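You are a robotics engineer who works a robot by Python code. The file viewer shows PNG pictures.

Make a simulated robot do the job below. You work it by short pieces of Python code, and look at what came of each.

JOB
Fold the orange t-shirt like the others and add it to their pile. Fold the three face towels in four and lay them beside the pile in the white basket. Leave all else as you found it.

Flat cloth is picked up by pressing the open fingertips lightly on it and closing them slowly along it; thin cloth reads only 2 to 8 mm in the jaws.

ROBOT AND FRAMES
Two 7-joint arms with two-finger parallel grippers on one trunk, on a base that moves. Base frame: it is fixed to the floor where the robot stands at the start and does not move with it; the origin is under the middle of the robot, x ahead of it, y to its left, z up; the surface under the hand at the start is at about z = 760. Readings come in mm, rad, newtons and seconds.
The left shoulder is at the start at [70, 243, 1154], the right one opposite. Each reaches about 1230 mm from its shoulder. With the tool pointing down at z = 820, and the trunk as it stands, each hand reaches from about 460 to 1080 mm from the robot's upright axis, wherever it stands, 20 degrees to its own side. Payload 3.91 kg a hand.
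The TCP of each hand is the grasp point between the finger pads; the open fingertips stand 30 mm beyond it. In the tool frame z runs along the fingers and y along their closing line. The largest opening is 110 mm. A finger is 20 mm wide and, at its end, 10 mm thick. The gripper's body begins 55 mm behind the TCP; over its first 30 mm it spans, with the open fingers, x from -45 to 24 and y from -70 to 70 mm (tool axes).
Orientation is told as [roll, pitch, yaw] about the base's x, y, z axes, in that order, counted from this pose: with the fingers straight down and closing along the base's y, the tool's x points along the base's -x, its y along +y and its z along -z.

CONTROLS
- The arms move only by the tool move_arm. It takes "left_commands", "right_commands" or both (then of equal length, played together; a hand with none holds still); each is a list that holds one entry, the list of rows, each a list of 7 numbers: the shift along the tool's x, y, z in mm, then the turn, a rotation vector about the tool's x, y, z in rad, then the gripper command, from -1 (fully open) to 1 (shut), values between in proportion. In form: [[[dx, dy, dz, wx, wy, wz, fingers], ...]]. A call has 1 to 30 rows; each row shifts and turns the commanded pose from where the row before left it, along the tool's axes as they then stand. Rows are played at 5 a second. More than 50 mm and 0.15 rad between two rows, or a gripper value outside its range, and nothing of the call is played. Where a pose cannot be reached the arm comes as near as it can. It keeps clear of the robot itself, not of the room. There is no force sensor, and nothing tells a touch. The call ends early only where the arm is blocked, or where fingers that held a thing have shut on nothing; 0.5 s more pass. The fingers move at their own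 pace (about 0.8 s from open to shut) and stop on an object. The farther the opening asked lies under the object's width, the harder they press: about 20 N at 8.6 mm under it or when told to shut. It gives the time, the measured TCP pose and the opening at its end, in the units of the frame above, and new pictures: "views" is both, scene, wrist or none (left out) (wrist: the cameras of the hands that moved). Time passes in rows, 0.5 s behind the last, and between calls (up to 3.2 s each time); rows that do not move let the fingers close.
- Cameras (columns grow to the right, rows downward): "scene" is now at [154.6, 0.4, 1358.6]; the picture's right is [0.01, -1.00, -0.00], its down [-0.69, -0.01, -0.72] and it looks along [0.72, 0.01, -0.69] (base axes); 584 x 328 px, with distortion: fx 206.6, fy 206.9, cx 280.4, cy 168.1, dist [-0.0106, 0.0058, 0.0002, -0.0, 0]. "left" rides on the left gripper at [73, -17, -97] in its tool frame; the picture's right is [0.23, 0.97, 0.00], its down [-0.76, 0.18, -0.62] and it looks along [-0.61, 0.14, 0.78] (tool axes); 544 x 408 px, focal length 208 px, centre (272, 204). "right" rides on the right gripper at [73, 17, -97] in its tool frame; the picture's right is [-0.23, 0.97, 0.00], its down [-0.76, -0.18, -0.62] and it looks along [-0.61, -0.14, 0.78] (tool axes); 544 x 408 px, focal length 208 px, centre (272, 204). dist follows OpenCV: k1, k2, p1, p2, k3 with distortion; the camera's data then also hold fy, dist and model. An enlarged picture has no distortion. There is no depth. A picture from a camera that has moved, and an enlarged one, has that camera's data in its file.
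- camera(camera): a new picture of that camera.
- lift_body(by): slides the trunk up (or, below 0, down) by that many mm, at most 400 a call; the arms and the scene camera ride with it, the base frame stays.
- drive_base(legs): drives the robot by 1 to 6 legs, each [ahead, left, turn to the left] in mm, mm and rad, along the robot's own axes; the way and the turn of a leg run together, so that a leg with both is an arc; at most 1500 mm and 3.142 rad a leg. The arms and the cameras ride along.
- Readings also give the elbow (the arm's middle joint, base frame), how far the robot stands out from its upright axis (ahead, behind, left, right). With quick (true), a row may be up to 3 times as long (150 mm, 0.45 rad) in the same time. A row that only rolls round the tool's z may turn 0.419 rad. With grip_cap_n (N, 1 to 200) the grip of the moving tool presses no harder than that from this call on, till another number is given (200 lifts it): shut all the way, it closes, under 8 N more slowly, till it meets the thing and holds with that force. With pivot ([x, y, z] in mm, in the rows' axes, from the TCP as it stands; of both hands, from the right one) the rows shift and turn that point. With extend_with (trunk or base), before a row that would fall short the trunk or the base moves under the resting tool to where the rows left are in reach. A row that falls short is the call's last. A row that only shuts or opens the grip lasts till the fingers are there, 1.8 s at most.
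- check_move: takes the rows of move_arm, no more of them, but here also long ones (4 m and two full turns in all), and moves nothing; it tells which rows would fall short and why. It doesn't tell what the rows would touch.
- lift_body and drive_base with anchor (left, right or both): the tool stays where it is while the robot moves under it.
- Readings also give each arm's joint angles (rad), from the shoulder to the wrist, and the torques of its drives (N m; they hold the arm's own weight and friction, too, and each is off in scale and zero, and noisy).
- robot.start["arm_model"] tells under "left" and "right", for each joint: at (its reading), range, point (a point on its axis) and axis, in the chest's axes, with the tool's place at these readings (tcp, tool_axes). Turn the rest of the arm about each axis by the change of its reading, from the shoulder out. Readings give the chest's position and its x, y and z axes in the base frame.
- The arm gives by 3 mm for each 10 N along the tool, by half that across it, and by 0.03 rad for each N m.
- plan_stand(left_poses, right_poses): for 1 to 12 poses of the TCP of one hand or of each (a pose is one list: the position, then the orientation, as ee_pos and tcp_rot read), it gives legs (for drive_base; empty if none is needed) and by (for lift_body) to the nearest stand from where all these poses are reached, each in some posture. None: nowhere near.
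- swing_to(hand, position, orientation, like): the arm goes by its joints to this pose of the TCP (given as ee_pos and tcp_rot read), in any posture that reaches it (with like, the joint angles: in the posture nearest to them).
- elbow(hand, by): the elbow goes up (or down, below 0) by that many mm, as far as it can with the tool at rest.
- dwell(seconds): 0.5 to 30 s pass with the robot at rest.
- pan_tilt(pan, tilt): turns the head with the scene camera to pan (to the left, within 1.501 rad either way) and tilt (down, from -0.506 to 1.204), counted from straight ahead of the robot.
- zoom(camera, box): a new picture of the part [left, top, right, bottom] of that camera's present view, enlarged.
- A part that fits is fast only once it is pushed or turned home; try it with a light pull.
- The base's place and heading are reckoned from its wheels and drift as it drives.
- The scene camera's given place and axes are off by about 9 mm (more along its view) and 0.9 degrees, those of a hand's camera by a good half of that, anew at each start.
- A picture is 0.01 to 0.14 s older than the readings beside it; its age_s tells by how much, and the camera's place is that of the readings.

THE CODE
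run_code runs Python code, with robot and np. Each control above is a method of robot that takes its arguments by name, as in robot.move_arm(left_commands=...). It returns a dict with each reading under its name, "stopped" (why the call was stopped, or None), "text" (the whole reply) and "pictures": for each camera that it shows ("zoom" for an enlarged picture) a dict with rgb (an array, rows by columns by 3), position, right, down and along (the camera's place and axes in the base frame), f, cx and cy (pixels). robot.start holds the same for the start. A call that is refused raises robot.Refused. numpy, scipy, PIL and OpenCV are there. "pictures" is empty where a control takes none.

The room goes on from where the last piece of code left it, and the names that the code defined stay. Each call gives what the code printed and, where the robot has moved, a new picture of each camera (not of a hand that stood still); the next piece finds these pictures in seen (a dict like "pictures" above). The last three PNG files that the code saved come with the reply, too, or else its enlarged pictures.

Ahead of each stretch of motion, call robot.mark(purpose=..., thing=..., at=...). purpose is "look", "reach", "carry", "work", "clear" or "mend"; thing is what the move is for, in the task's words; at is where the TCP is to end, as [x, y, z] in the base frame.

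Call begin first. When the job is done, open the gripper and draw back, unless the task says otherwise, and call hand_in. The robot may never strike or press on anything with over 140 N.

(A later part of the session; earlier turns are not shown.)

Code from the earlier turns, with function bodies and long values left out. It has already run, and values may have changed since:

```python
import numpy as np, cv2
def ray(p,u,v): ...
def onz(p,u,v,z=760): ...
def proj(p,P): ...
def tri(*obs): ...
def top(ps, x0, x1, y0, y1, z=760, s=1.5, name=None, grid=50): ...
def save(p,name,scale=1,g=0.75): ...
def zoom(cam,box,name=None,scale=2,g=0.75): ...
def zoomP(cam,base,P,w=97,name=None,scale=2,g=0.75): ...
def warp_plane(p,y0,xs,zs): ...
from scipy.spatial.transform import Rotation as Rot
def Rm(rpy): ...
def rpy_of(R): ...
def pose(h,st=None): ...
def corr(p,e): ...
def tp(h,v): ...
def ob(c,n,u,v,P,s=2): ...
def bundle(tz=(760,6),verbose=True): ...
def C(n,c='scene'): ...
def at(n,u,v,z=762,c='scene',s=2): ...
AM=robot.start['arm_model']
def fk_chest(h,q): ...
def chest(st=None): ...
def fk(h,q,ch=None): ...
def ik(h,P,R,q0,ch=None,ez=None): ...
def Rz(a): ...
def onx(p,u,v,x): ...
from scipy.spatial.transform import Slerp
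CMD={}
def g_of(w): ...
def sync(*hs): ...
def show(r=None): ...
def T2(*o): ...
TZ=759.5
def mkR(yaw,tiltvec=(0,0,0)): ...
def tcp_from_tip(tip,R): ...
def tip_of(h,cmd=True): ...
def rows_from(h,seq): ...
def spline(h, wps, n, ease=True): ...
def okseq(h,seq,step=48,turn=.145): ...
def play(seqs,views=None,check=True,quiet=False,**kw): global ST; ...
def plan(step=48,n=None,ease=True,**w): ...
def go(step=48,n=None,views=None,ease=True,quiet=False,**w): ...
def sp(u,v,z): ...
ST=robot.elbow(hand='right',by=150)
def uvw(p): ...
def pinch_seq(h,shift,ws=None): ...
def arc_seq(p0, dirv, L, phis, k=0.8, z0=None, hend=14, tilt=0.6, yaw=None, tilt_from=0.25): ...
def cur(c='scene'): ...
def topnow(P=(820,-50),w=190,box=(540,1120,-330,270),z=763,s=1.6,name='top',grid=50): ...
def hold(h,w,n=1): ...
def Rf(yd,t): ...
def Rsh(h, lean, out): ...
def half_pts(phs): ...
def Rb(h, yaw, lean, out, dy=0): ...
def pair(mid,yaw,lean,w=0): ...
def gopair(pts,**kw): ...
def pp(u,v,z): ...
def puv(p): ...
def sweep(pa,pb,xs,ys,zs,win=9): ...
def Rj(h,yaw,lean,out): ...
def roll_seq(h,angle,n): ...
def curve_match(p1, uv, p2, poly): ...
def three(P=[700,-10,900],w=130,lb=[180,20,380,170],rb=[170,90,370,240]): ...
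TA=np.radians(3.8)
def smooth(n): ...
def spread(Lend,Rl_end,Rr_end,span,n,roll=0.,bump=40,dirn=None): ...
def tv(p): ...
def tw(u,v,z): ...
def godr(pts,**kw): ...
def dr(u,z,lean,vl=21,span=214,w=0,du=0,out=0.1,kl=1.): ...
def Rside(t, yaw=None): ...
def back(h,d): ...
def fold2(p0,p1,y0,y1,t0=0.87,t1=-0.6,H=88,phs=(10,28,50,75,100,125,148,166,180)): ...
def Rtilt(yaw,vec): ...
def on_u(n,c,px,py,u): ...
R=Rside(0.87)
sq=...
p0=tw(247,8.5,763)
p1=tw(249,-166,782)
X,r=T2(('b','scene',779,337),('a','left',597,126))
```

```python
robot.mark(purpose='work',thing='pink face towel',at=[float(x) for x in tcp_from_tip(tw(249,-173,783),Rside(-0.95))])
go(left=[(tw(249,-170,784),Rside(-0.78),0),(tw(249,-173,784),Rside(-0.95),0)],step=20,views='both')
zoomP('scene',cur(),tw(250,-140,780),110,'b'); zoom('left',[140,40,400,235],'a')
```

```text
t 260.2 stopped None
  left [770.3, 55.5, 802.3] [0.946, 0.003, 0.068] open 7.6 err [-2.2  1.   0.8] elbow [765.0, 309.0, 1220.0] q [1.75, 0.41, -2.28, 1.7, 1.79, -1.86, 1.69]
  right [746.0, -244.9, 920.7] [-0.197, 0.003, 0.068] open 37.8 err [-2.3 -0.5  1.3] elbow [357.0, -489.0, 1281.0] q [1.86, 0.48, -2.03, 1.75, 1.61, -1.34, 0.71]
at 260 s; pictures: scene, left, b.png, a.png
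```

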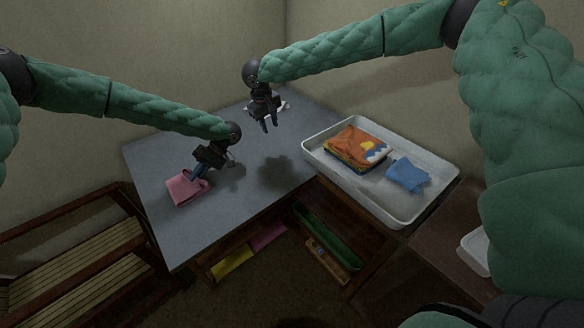

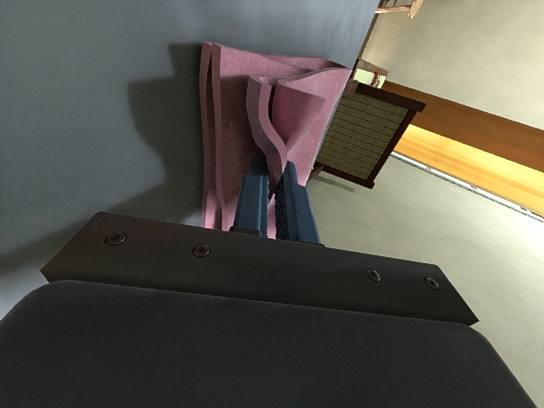

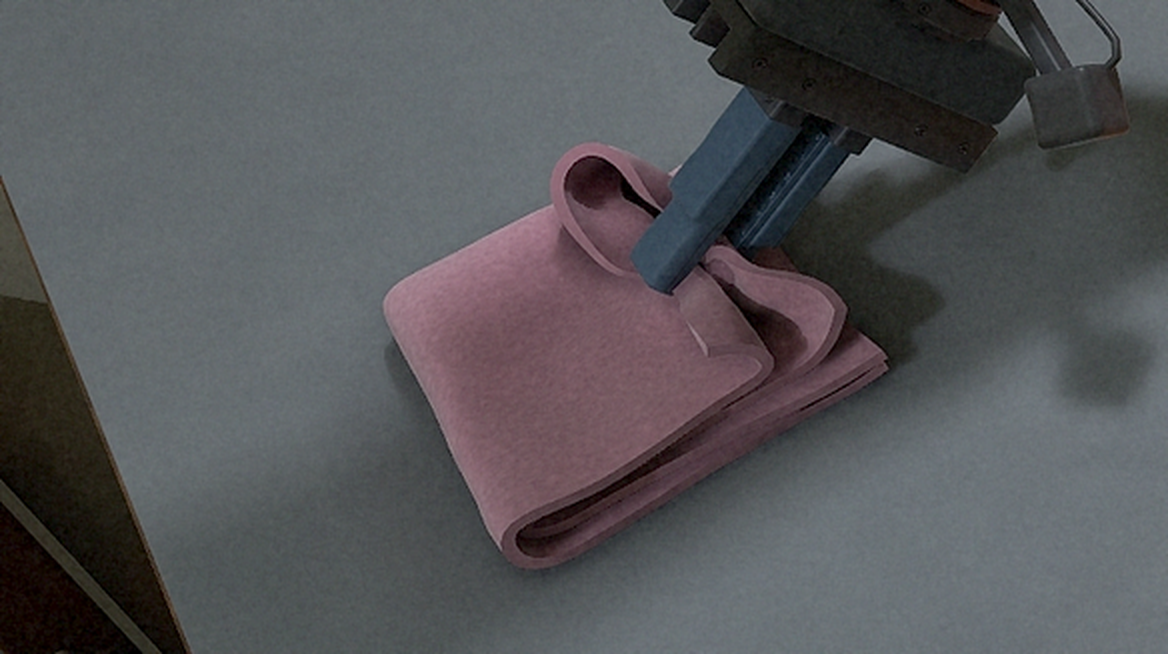

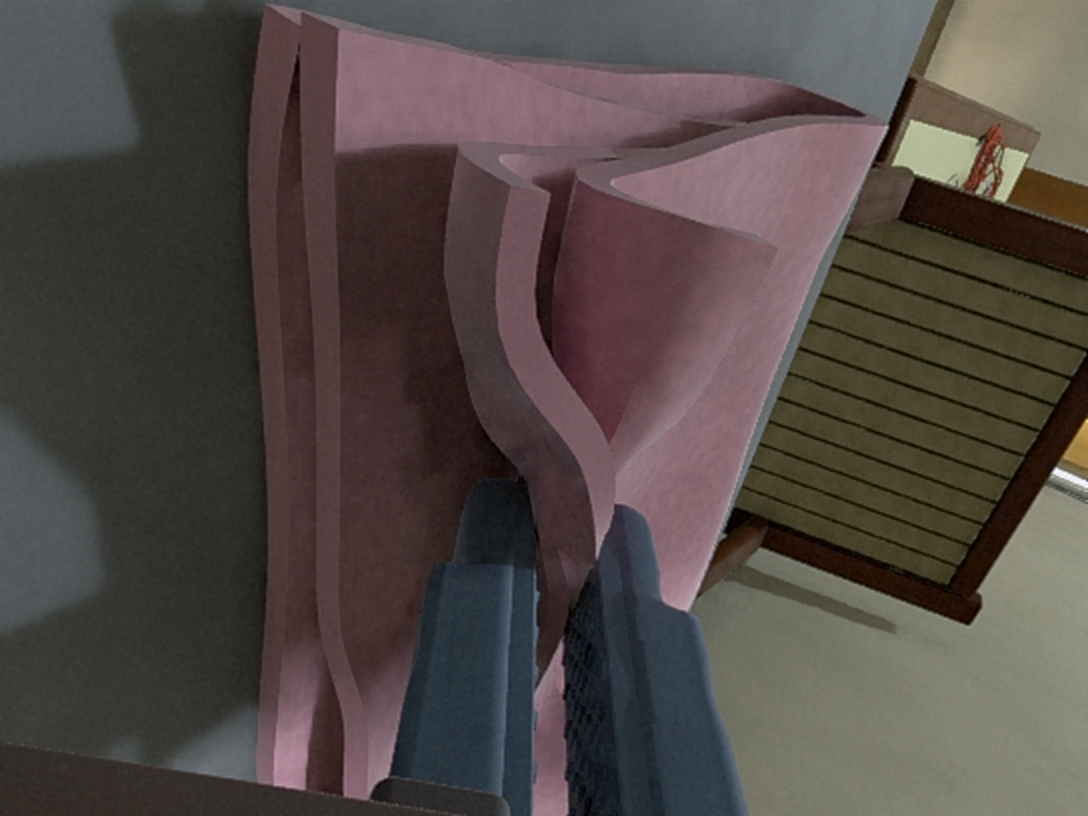

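```python
R=Rside(-0.95)
go(left=[(tw(249,-180,784),R,0)],step=8,quiet=True)
robot.mark(purpose='clear',thing='pink face towel',at=[float(x) for x in tw(255,-270,880)])
play({'left':[(tcp_from_tip(tw(249,-181,785.5),R),R,17)]*2},quiet=True)
go(left=[(tw(249,-200,787),R,17),(tw(249,-225,791),Rside(-0.9),17),(tw(250,-246,815),Rside(-0.7),20),(tw(255,-225,875),Rside(-0.3),26)],step=26,views='both')
zoomP('scene',cur(),tw(250,-140,780),110,'b'); zoom('left',[170,0,430,195],'a')
```

```text
CHECK left hand would fall short: row 3, 4 (row 3: the arm would meet the other arm; short by 8.0 mm and 0.052 rad; another posture of the arm reaches the last pose; with extend_with the robot looks for a place from which the rows are in reach)
Traceback (most recent call last):
  File "code105", line 5, in <module>
    go(left=[(tw(249,-200,787),R,17),(tw(249,-225,791),Rside(-0.9),17),(tw(250,-246,815),Rside(-0.7),20),(tw(255,-225,875),Rside(-0.3),26)],step=26,views='both')
    ~~^^^^^^^^^^^^^^^^^^^^^^^^^^^^^^^^^^^^^^^^^^^^^^^^^^^^^^^^^^^^^^^^^^^^^^^^^^^^^^^^^^^^^^^^^^^^^^^^^^^^^^^^^^^^^^^^^^^^^^^^^^^^^^^^^^^^^^^^^^^^^^^^^^^^^^^^^^^
  File "code15", line 48, in go
    def go(step=48,n=None,views=None,ease=True,quiet=False,**w): return play(plan(step,n,ease,**w),views=views,quiet=quiet)
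                                                                        ~~~~^^^^^^^^^^^^^^^^^^^^^^^^^^^^^^^^^^^^^^^^^^^^^^^
  File "code15", line 35, in play
    if 'every row is in reach' not in c['text']: print('CHECK',c['text']); raise RuntimeError('not in reach')
                                                                           ^^^^^^^^^^^^^^^^^^^^^^^^^^^^^^^^^^
RuntimeError: not in reach
at 262 s; pictures: scene, left
```

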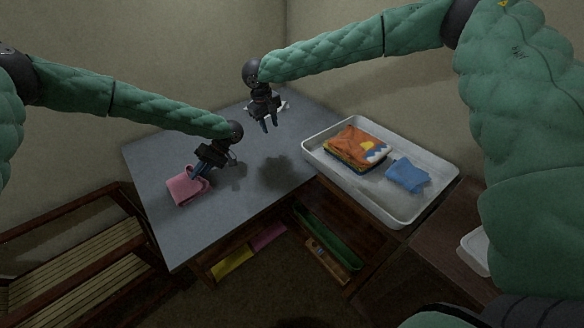

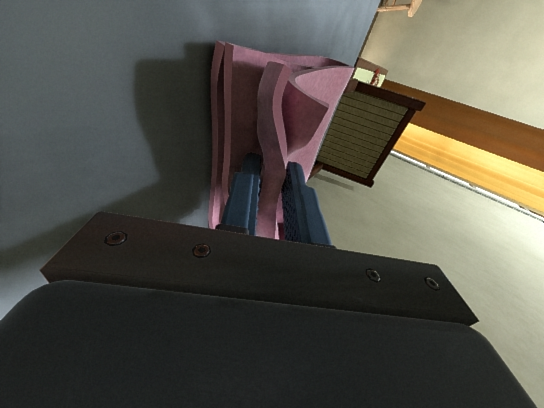

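```python
sq=plan(26,left=[(tw(249,-198,786),Rside(-0.84),17),(tw(249,-222,789),Rside(-0.68),17),(tw(250,-243,812),Rside(-0.48),20),(tw(255,-222,875),Rside(-0.2),26)])
print(robot.check_move(left_commands=[rows_from('left',sq['left'])])['text'])
play(sq,views='both')
zoomP('scene',cur(),tw(250,-140,780),110,'b'); zoom('left',[170,0,430,195],'a')
```

```text
every row is in reach
t 264.8 stopped None
  left [778.5, 26.0, 905.7] [0.199, 0.004, 0.064] open 25.5 err [-2.   1.6  1.3] elbow [749.0, 468.0, 1257.0] q [1.85, 0.7, -2.03, 1.93, 1.69, -1.44, 1.66]
  right [746.4, -244.1, 920.7] [-0.199, 0.003, 0.068] open 37.8 err [-1.9  0.3  1.3] elbow [358.0, -489.0, 1281.0] q [1.86, 0.48, -2.03, 1.75, 1.61, -1.34, 0.71]
at 265 s; pictures: scene, left, b.png, a.png
```

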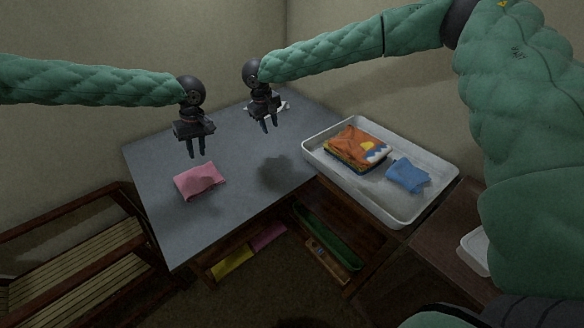

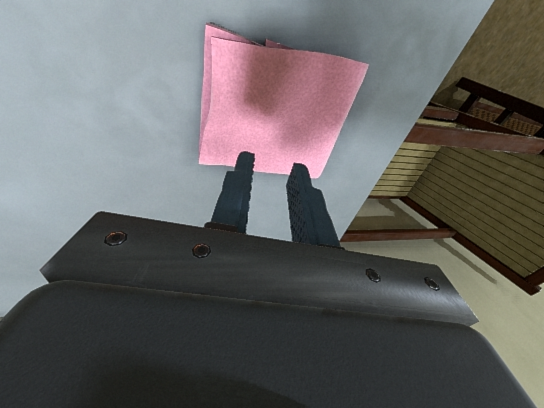

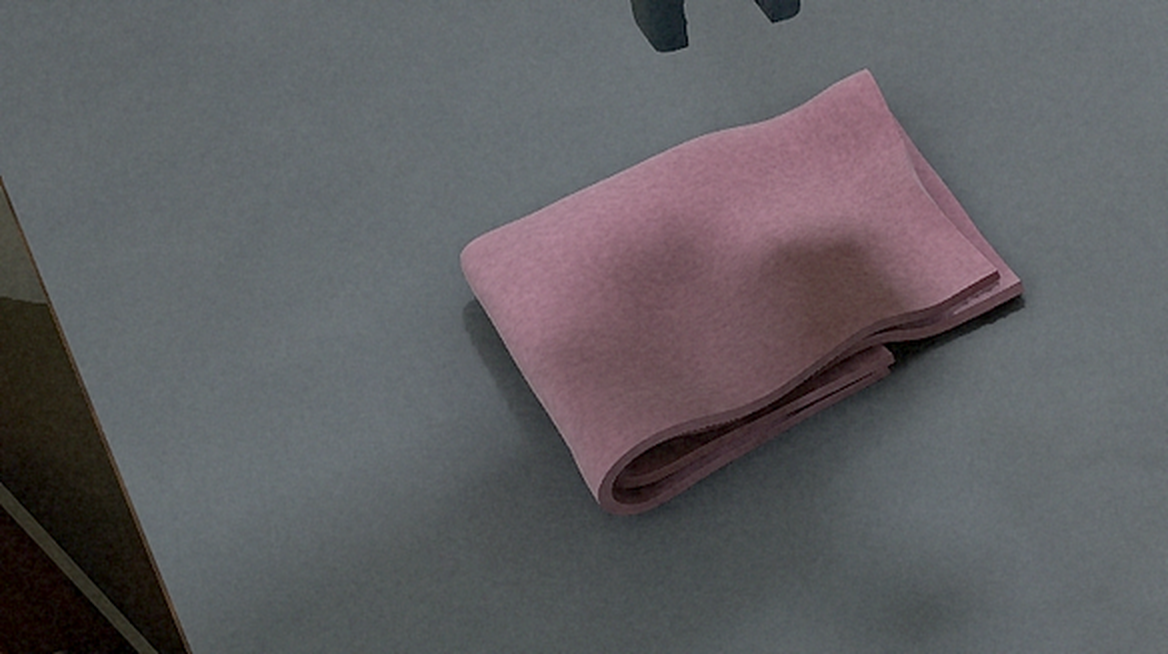

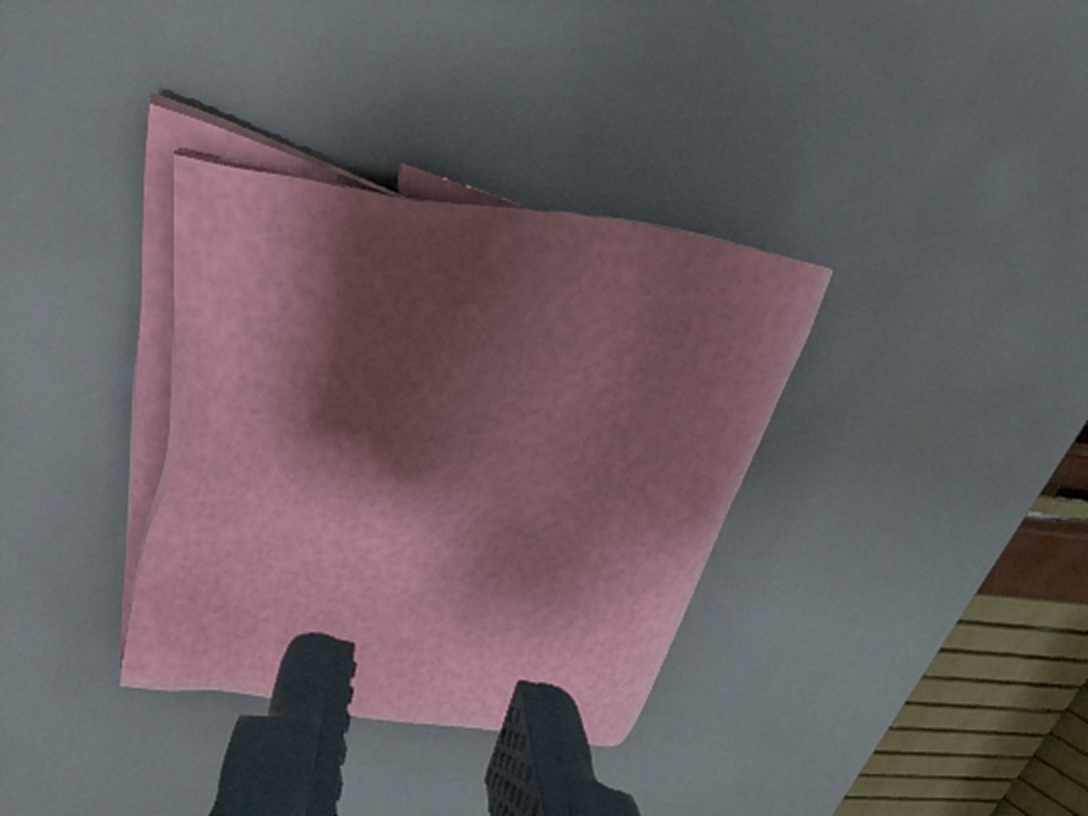

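```python
for nm,b,a in [('outer near',(997,270),(175,155)),('inner near',(1021,281),(150,104)),('far end',(867,69),(121,685)),('bottom near',(890,355),(399,166)),('nose near',(598,490),(831,269)),('nose far',(463,250),(620,744))]:
    X,r=T2(('b','scene',*b),('a','left',*a)); print(nm,tv(X),r)
zoomP('scene',cur(),[345,-590,780],70,'c')
```

```text
outer near [ 193.5 -265.9  772.7] [0.5, 0.5]
inner near [ 186.9 -271.   768.9] [0.5, 0.5]
far end [ 309.8 -273.4  778.5] [0.2, 0.2]
bottom near [ 185.3 -220.6  768.7] [0.2, 0.2]
nose near [ 180.9 -121.4  782.3] [0.5, 0.5]
nose far [ 311.2 -121.9  780.9] [0.3, 0.3]
at 265 s; pictures: c.png
```

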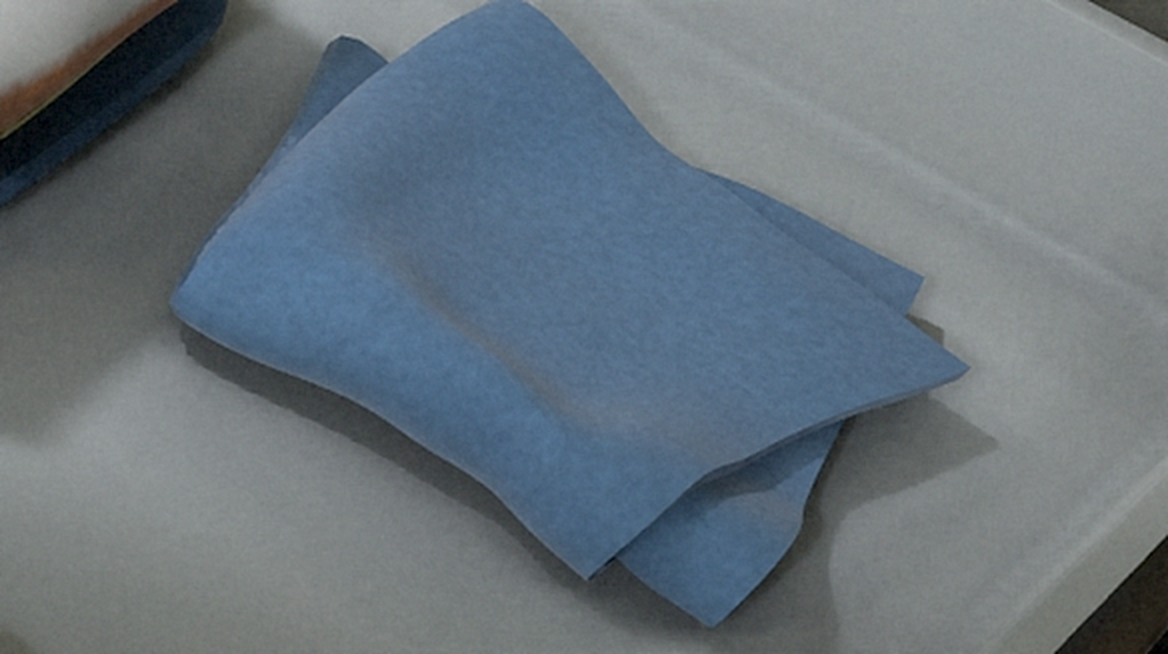

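```python
def inner_pose(u,vo,w,zi,t):   # outer pad face at v=vo, inner pad's edge at height zi
    R=Rside(t); c=tw(u,vo-w/2*np.cos(t),zi-w/2*np.sin(t)); return c,R
c,R=inner_pose(247,-113,65,TZ+12,0.15)
print(tv(c))
robot.mark(purpose='reach',thing='pink face towel',at=[float(x) for x in tcp_from_tip(c,R)])
RLw=Rj('left',TA,0,0.5)
sl=Slerp([0,1],Rot.from_matrix(np.array([CMD['left'][1],RLw])))
go(left=[(tw(260,-50,900),sl(0.5).as_matrix(),34),(tw(262,85,905),RLw,40)],right=[(tw(230,-310,880),Rside(0.17),55),(c-R[:,2]*50,R,65)],views='both')
zoom('right',[170,30,430,225],'c'); zoomP('scene',cur(),tw(250,-170,780),110,'b')
```

```text
[ 247.  -145.1  766.6]
t 268.4 stopped None
  left [764.6, 352.8, 931.7] [0.004, -0.508, -1.508] open 40.6 err [-1.2  1.3  0.4] elbow [454.0, 847.0, 1134.0] q [1.93, 1.66, -2.02, 2.22, 1.74, -1.07, -0.56]
  right [764.5, 119.2, 845.9] [-0.152, 0.0, 0.063] open 64.7 err [-1.8  0.7  0.2] elbow [528.0, -261.0, 1227.0] q [1.73, -0.04, -1.96, 1.61, 1.65, -1.31, 1.11]
at 268 s; pictures: scene, right, left, c.png, b.png
```

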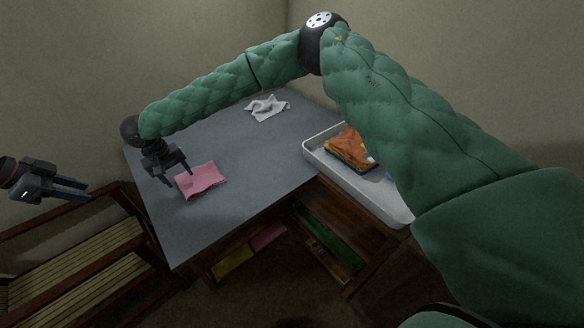

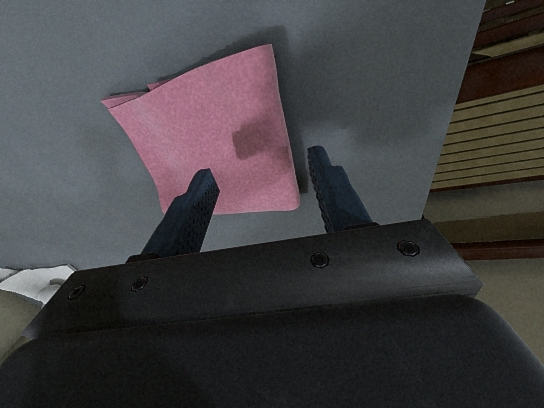

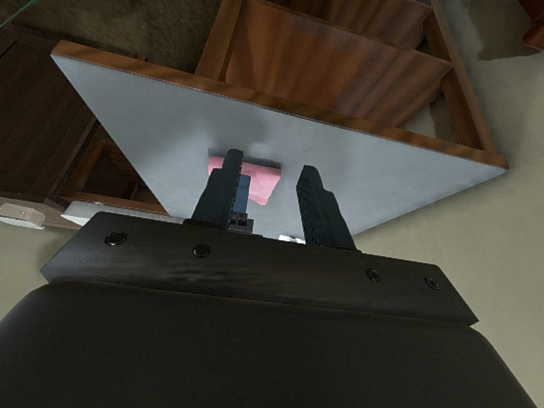

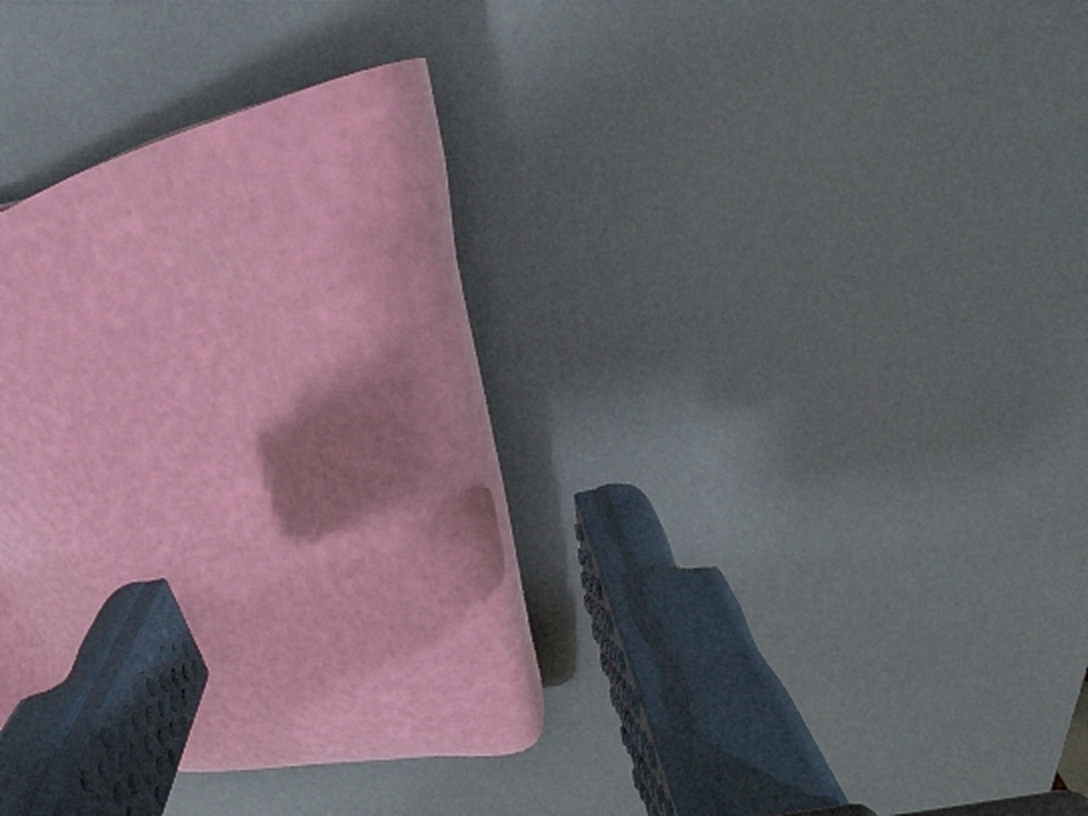

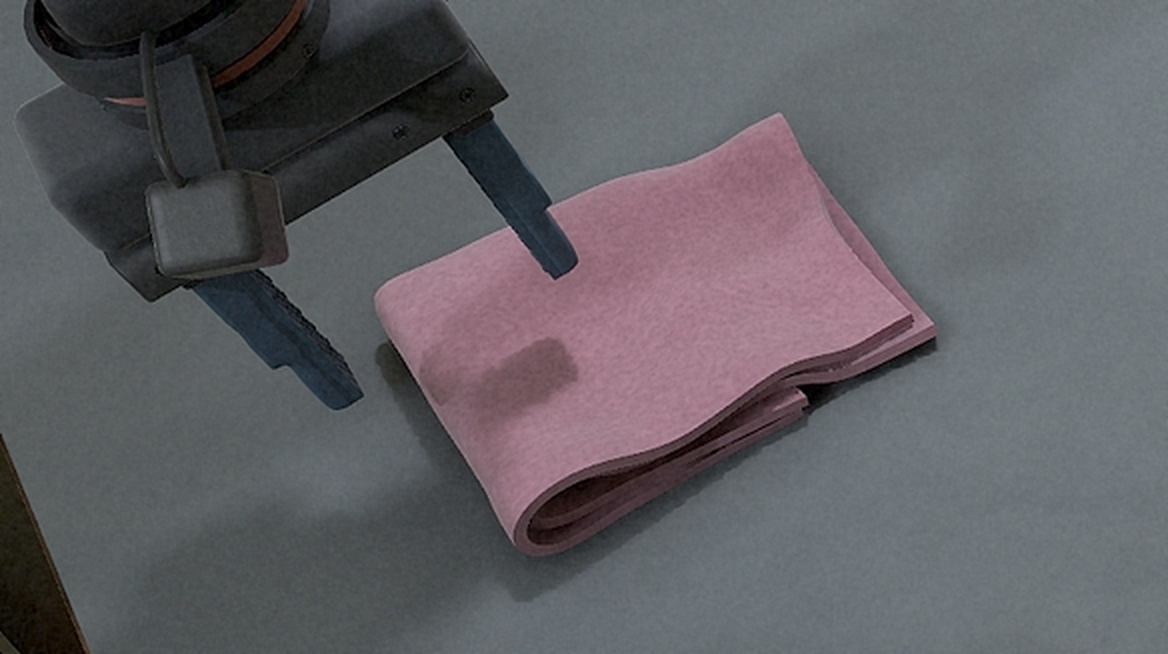

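```python
go(right=[(c,R,65)],step=20,quiet=False)
robot.mark(purpose='work',thing='pink face towel',at=[float(x) for x in tcp_from_tip(inner_pose(247,-113,12,TZ+12,0.15)[0],R)])
sq=[]
for w in [59,53,47,41,35,29,23,17]:
    p,R=inner_pose(247,-113,w,TZ+12,0.15); sq.append((tcp_from_tip(p,R),R,float(w)))
p,R=inner_pose(247,-113,13,TZ+12,0.15); sq+=[(tcp_from_tip(p,R),R,0.)]*2
play({'right':sq},views='both')
zoom('right',[130,30,390,225],'c'); zoomP('scene',cur(),tw(250,-170,780),110,'b')
```

```text
t 269.6 stopped None
  left [764.3, 353.6, 931.7] [0.004, -0.508, -1.506] open 40.6 err [-1.5  2.1  0.4] elbow [454.0, 848.0, 1134.0] q [1.93, 1.66, -2.02, 2.22, 1.74, -1.07, -0.56]
  right [764.5, 112.5, 797.5] [-0.154, 0.0, 0.065] open 64.7 err [-2.3  1.5  1.2] elbow [532.0, -259.0, 1197.9] q [1.68, -0.05, -2.0, 1.59, 1.6, -1.27, 1.11]
t 272.0 stopped None
  left [764.5, 353.2, 931.7] [0.004, -0.508, -1.506] open 40.6 err [-1.3  1.7  0.4] elbow [454.0, 847.0, 1134.0] q [1.93, 1.66, -2.02, 2.22, 1.74, -1.07, -0.56]
  right [764.0, 136.0, 801.8] [-0.157, 0.002, 0.065] open 11.5 err [-1.1 -0.7  1.6] elbow [538.0, -242.0, 1195.0] q [1.68, -0.08, -1.98, 1.57, 1.61, -1.29, 1.13]
at 272 s; pictures: scene, right, c.png, b.png
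```

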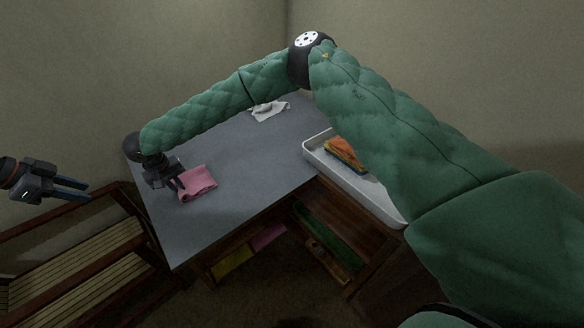

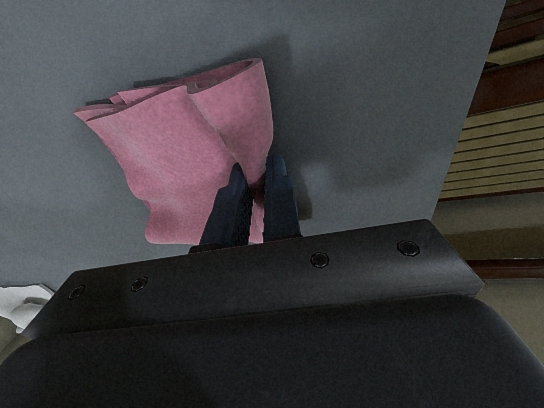

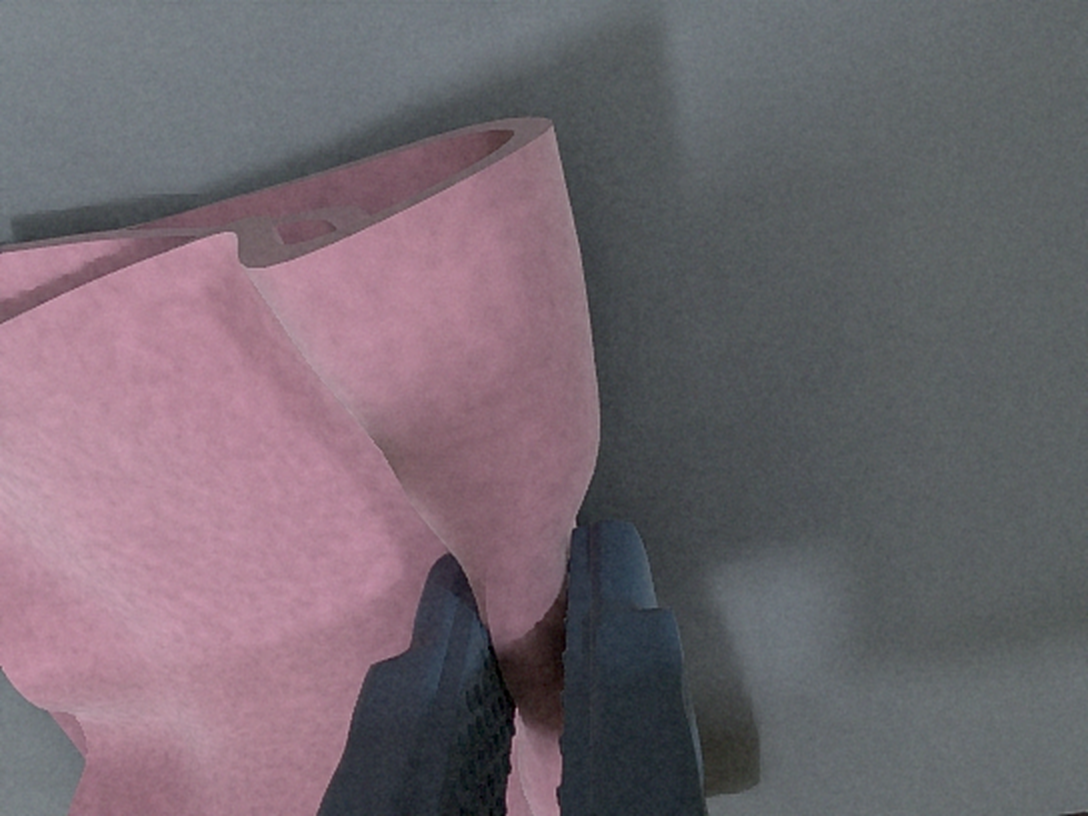

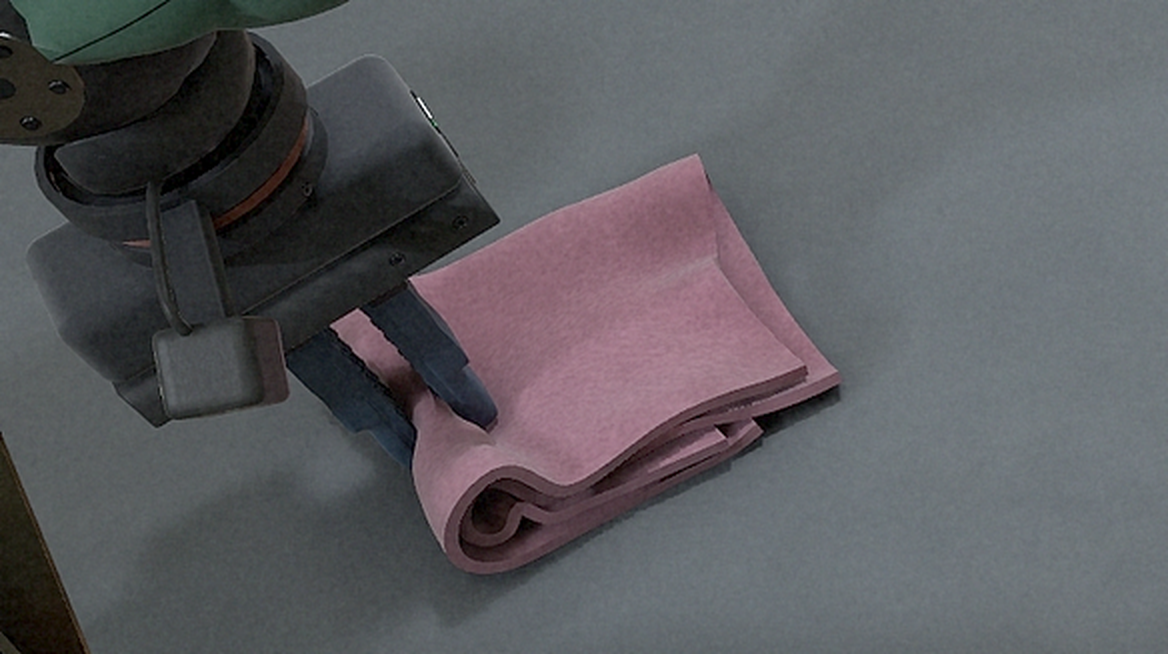

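```python
for nm,uv,z in [('L4 bottom',(761,432),765),('L3',(725,440),769),('L2',(840,375),769),('L1 top',(806,370),773),('far',(697,155),780),('nose',(445,535),778)]: print(nm,tv(at('b',*uv,z)))
zoom('left',[190,120,330,225],'a'); zoom('right',[50,40,310,235],'c'); zoomP('scene',cur(),tw(220,-170,780),70,'b')
```

```text
L4 bottom [ 183.7 -202.8  765. ]
L3 [ 184.5 -191.2  769. ]
L2 [ 186.2 -234.7  769. ]
L1 top [ 192.  -225.6  773. ]
far [ 306.1 -238.8  780. ]
nose [ 196.9 -103.3  778. ]
at 272 s; pictures: a.png, c.png, b.png
```

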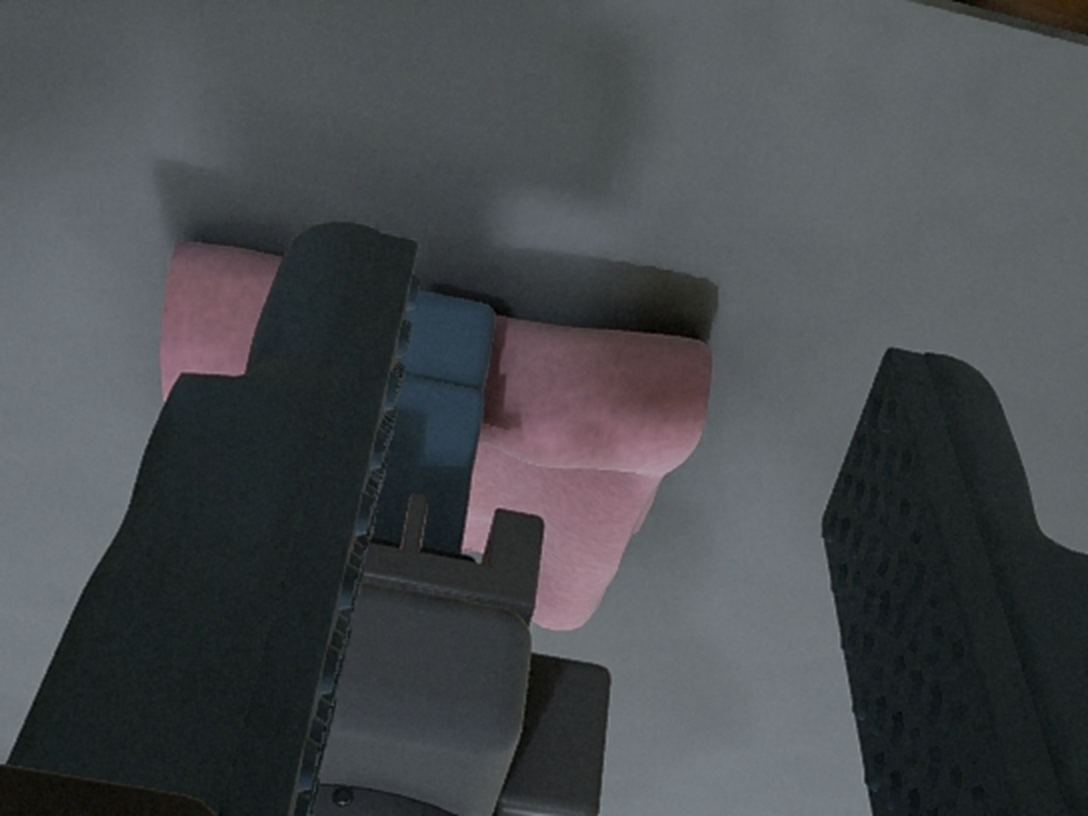

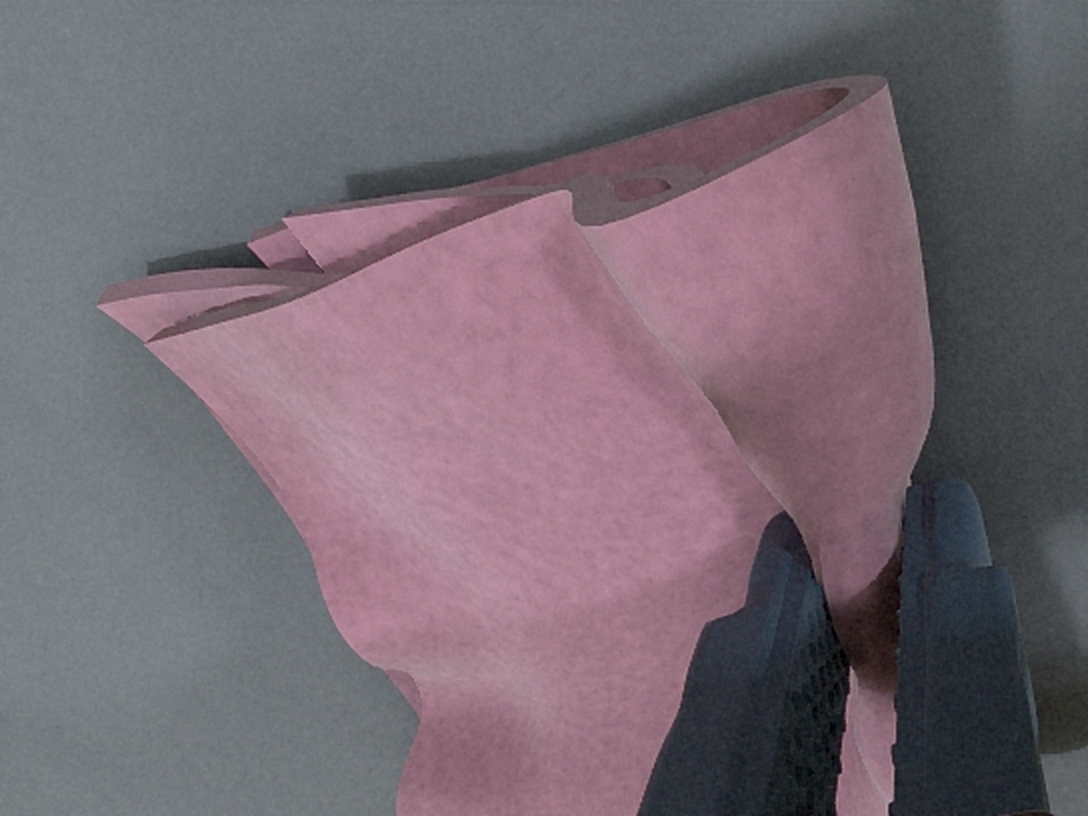

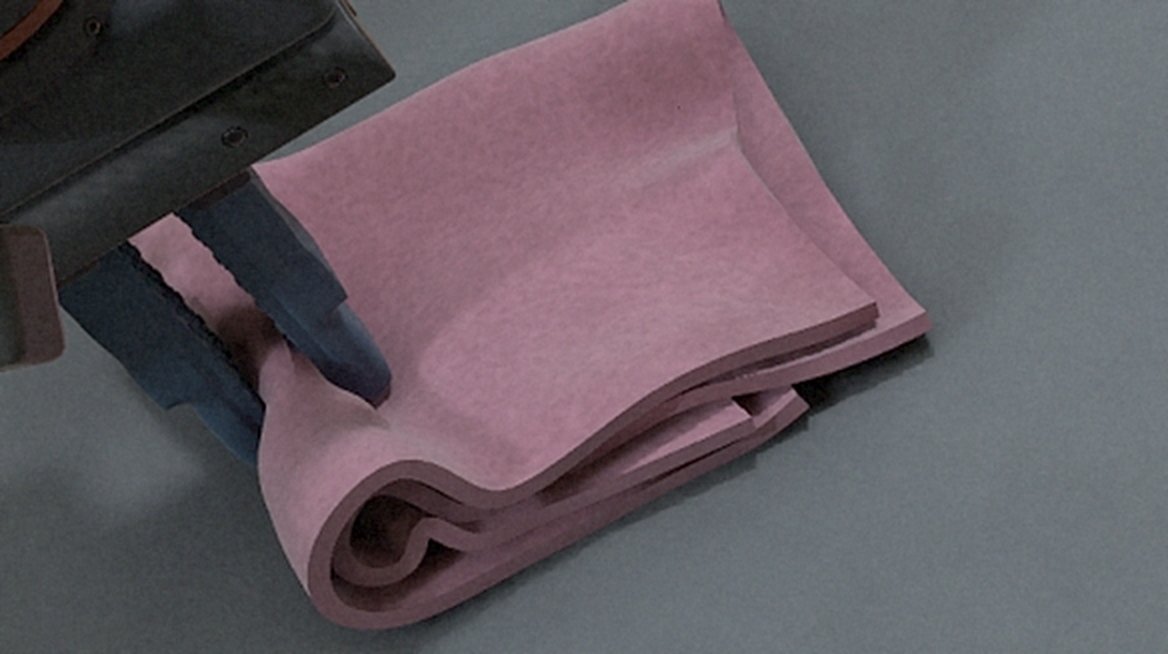

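```python
q=np.array(ST['right_joint angles'])
way=[(tw(245,-150,900),Rside(0.1)),([620,-130,985],Rside(0.0,0.04)),([440,-330,990],Rside(-0.15,0.01)),([336,-405,950],Rside(-0.3,0)),([336,-410,880],Rside(-0.38,0)),([336,-450,820],Rside(-0.42,0)),([336,-493,779],Rside(-0.45,0))]
sq=plan(40,right=[(np.array(p,float),R,0) for p,R in way])['right']
for i,(P,R,w) in enumerate(sq):
    q,e,el=ik('right',P,R,q)
    if i%3==0 or i==len(sq)-1: print(i,(P+30*R[:,2]).round(),round(e,1),'elbow',el.round(),'wrist',fk('right',q)[2][5].round(),q.round(2))
print(AM['right']['range'])
```

```text
0 [765. 131. 788.] 0.0 elbow [ 537. -240. 1199.] wrist [ 763.  163. 1006.] [ 1.68 -0.07 -1.97  1.56  1.62 -1.29  1.1 ]
3 [765. 120. 853.] 0.0 elbow [ 525. -261. 1235.] wrist [ 764.  147. 1071.] [ 1.74 -0.02 -1.91  1.6   1.68 -1.33  1.07]
6 [765.  97. 906.] 0.0 elbow [ 508. -290. 1262.] wrist [ 764.  118. 1125.] [ 1.79  0.04 -1.86  1.63  1.73 -1.36  1.03]
9 [739.  42. 943.] 0.0 elbow [ 472. -350. 1284.] wrist [ 738.   57. 1162.] [ 1.83  0.17 -1.84  1.74  1.76 -1.36  1.02]
12 [681. -46. 972.] 0.0 elbow [ 399. -438. 1300.] wrist [ 681.  -38. 1192.] [ 1.87  0.38 -1.83  1.91  1.77 -1.36  0.99]
15 [ 616. -135.  985.] 0.0 elbow [ 304. -516. 1298.] wrist [ 616. -136. 1205.] [ 1.9   0.6  -1.84  2.06  1.78 -1.37  0.92]
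18 [ 551. -216.  988.] 0.0 elbow [ 196. -575. 1278.] wrist [ 552. -230. 1208.] [ 1.91  0.83 -1.86  2.17  1.79 -1.37  0.81]
21 [ 480. -293.  990.] 0.0 elbow [  74. -607. 1249.] wrist [ 481. -319. 1208.] [ 1.93  1.07 -1.87  2.24  1.81 -1.4   0.66]
24 [ 400. -360.  985.] 0.0 elbow [ -55. -610. 1208.] wrist [ 401. -403. 1201.] [ 1.94  1.32 -1.88  2.28  1.85 -1.45  0.48]
27 [ 336. -405.  950.] 0.0 elbow [-150. -590. 1169.] wrist [ 336. -470. 1160.] [ 1.9   1.52 -1.91  2.28  1.87 -1.46  0.3 ]
30 [ 336. -413.  869.] 0.0 elbow [-148. -591. 1159.] wrist [ 336. -496. 1073.] [ 1.8   1.51 -2.    2.22  1.85 -1.32  0.19]
33 [ 336. -455.  814.] 0.0 elbow [-142. -593. 1154.] wrist [ 336. -546. 1014.] [ 1.74  1.5  -2.05  2.1   1.87 -1.25  0.04]
36 [ 336. -493.  779.] 0.0 elbow [-133. -596. 1152.] wrist [ 336. -589.  977.] [ 1.7   1.48 -2.08  2.    1.91 -1.22 -0.07]
[[-1.15192, 2.96706], [-0.40143, 2.56563], [-2.56563, 2.56563], [0.03491, 2.51327], [-2.86234, 2.86234], [-2.00713, 2.00713], [-3.00197, 3.00197]]
at 272 s; pictures: none, as the robot has not moved
```

```python
robot.mark(purpose='carry',thing='pink face towel',at=[336,-500,806])
go(right=[(np.array(p,float),R,0) for p,R in [(tw(247,-128,820),Rside(0.13)),(tw(240,-175,905),Rside(0.08)),([610,-130,975],Rside(0.0,0.04)),([440,-330,985],Rside(-0.15,0.01)),([338,-412,955],Rside(-0.28,0))]],step=40,views='both')
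zoom('right',[130,30,390,225],'c'); zoomP('scene',cur(),[338,-440,860],130,'b')
```

```text
t 278.4 stopped None
  left [764.3, 352.5, 931.7] [0.004, -0.506, -1.506] open 40.6 err [-1.5  1.   0.4] elbow [454.0, 847.0, 1133.0] q [1.95, 1.66, -2.05, 2.21, 1.75, -1.07, -0.58]
  right [335.9, -419.5, 986.3] [0.274, 0.003, -0.003] open 11.2 err [-2.1  0.8  2.5] elbow [-153.0, -597.0, 1165.0] q [1.92, 1.52, -1.89, 2.3, 1.86, -1.49, 0.33]
at 280 s; pictures: scene, right, c.png, b.png
```

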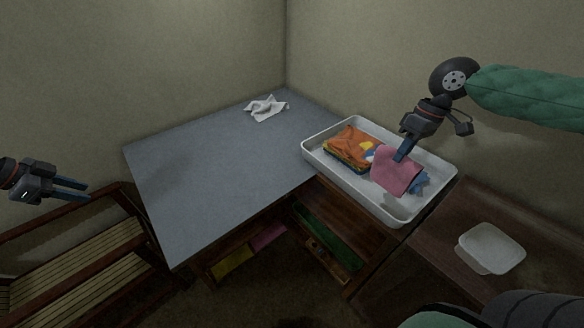

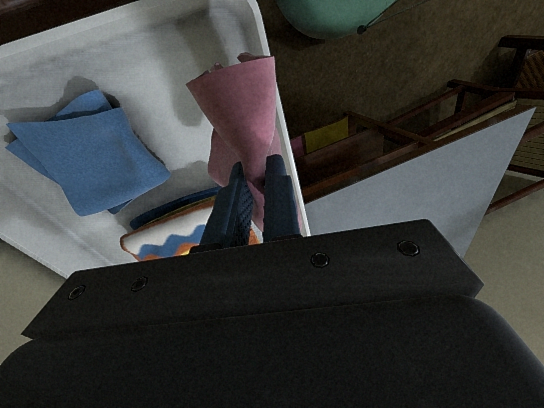

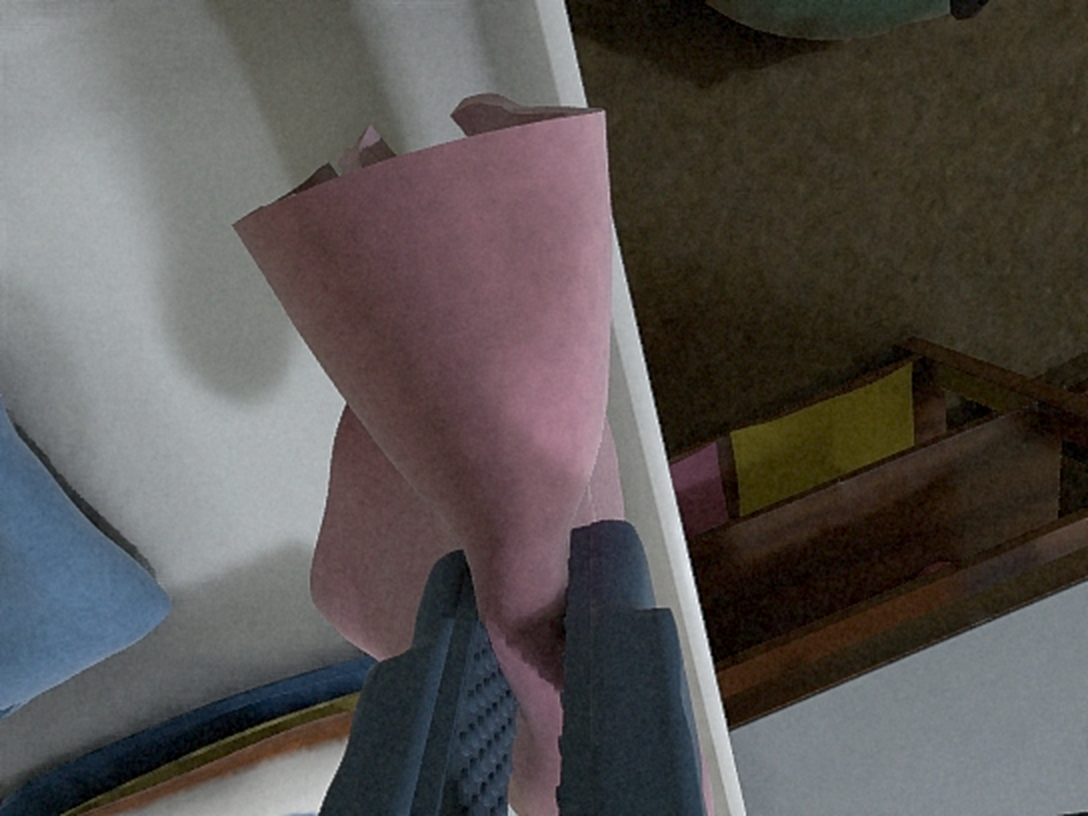

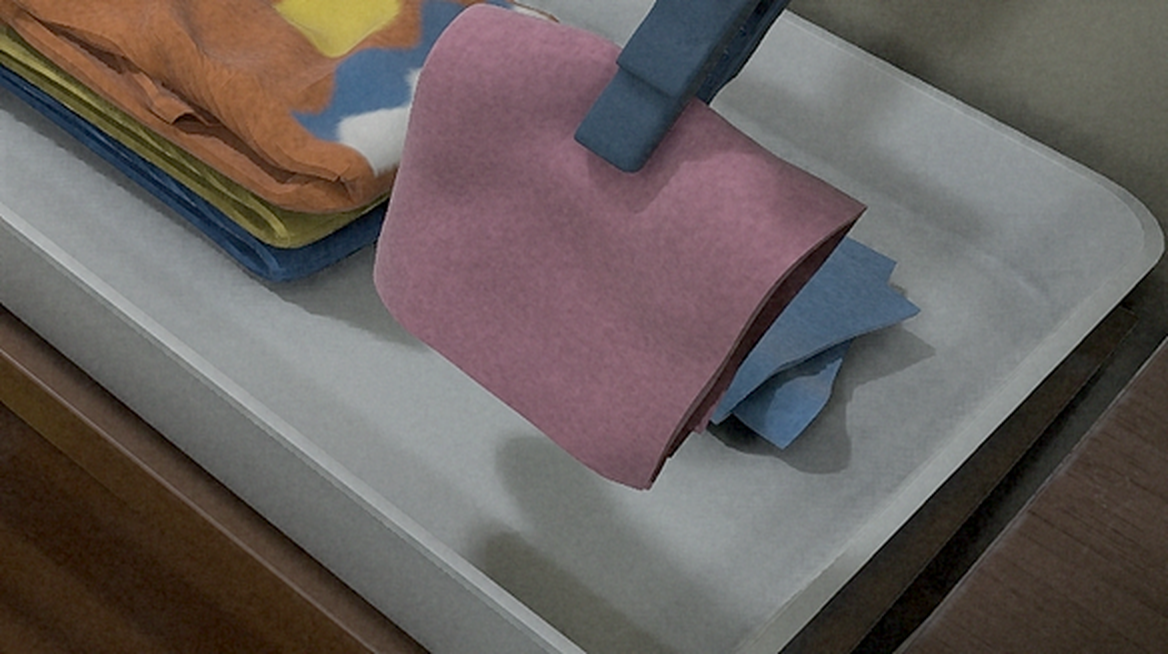

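```python
X,r=T2(('b','scene',648,489),('c','right',470,100)); print('L4 corner',X.round(),r)
X,r=T2(('b','scene',700,432),('c','right',372,126)); print('L2 corner',X.round(),r)
X,r=T2(('b','scene',866,208),('c','right',234,225)); print('nose near',X.round(),r)
pr=cur('right')
top([C(pr,'right')],200,520,-740,-300,z=772,s=2.2,name='t1',grid=50)
top([C('b')],200,520,-740,-300,z=766,s=2.2,name='t2',grid=50)
```

```text
L4 corner [ 273. -389.  869.] [0.2, 0.2]
L2 corner [ 273. -410.  882.] [0.9, 0.9]
nose near [ 276. -433.  969.] [0.9, 0.9]
at 281 s; pictures: t1.png, t2.png
```

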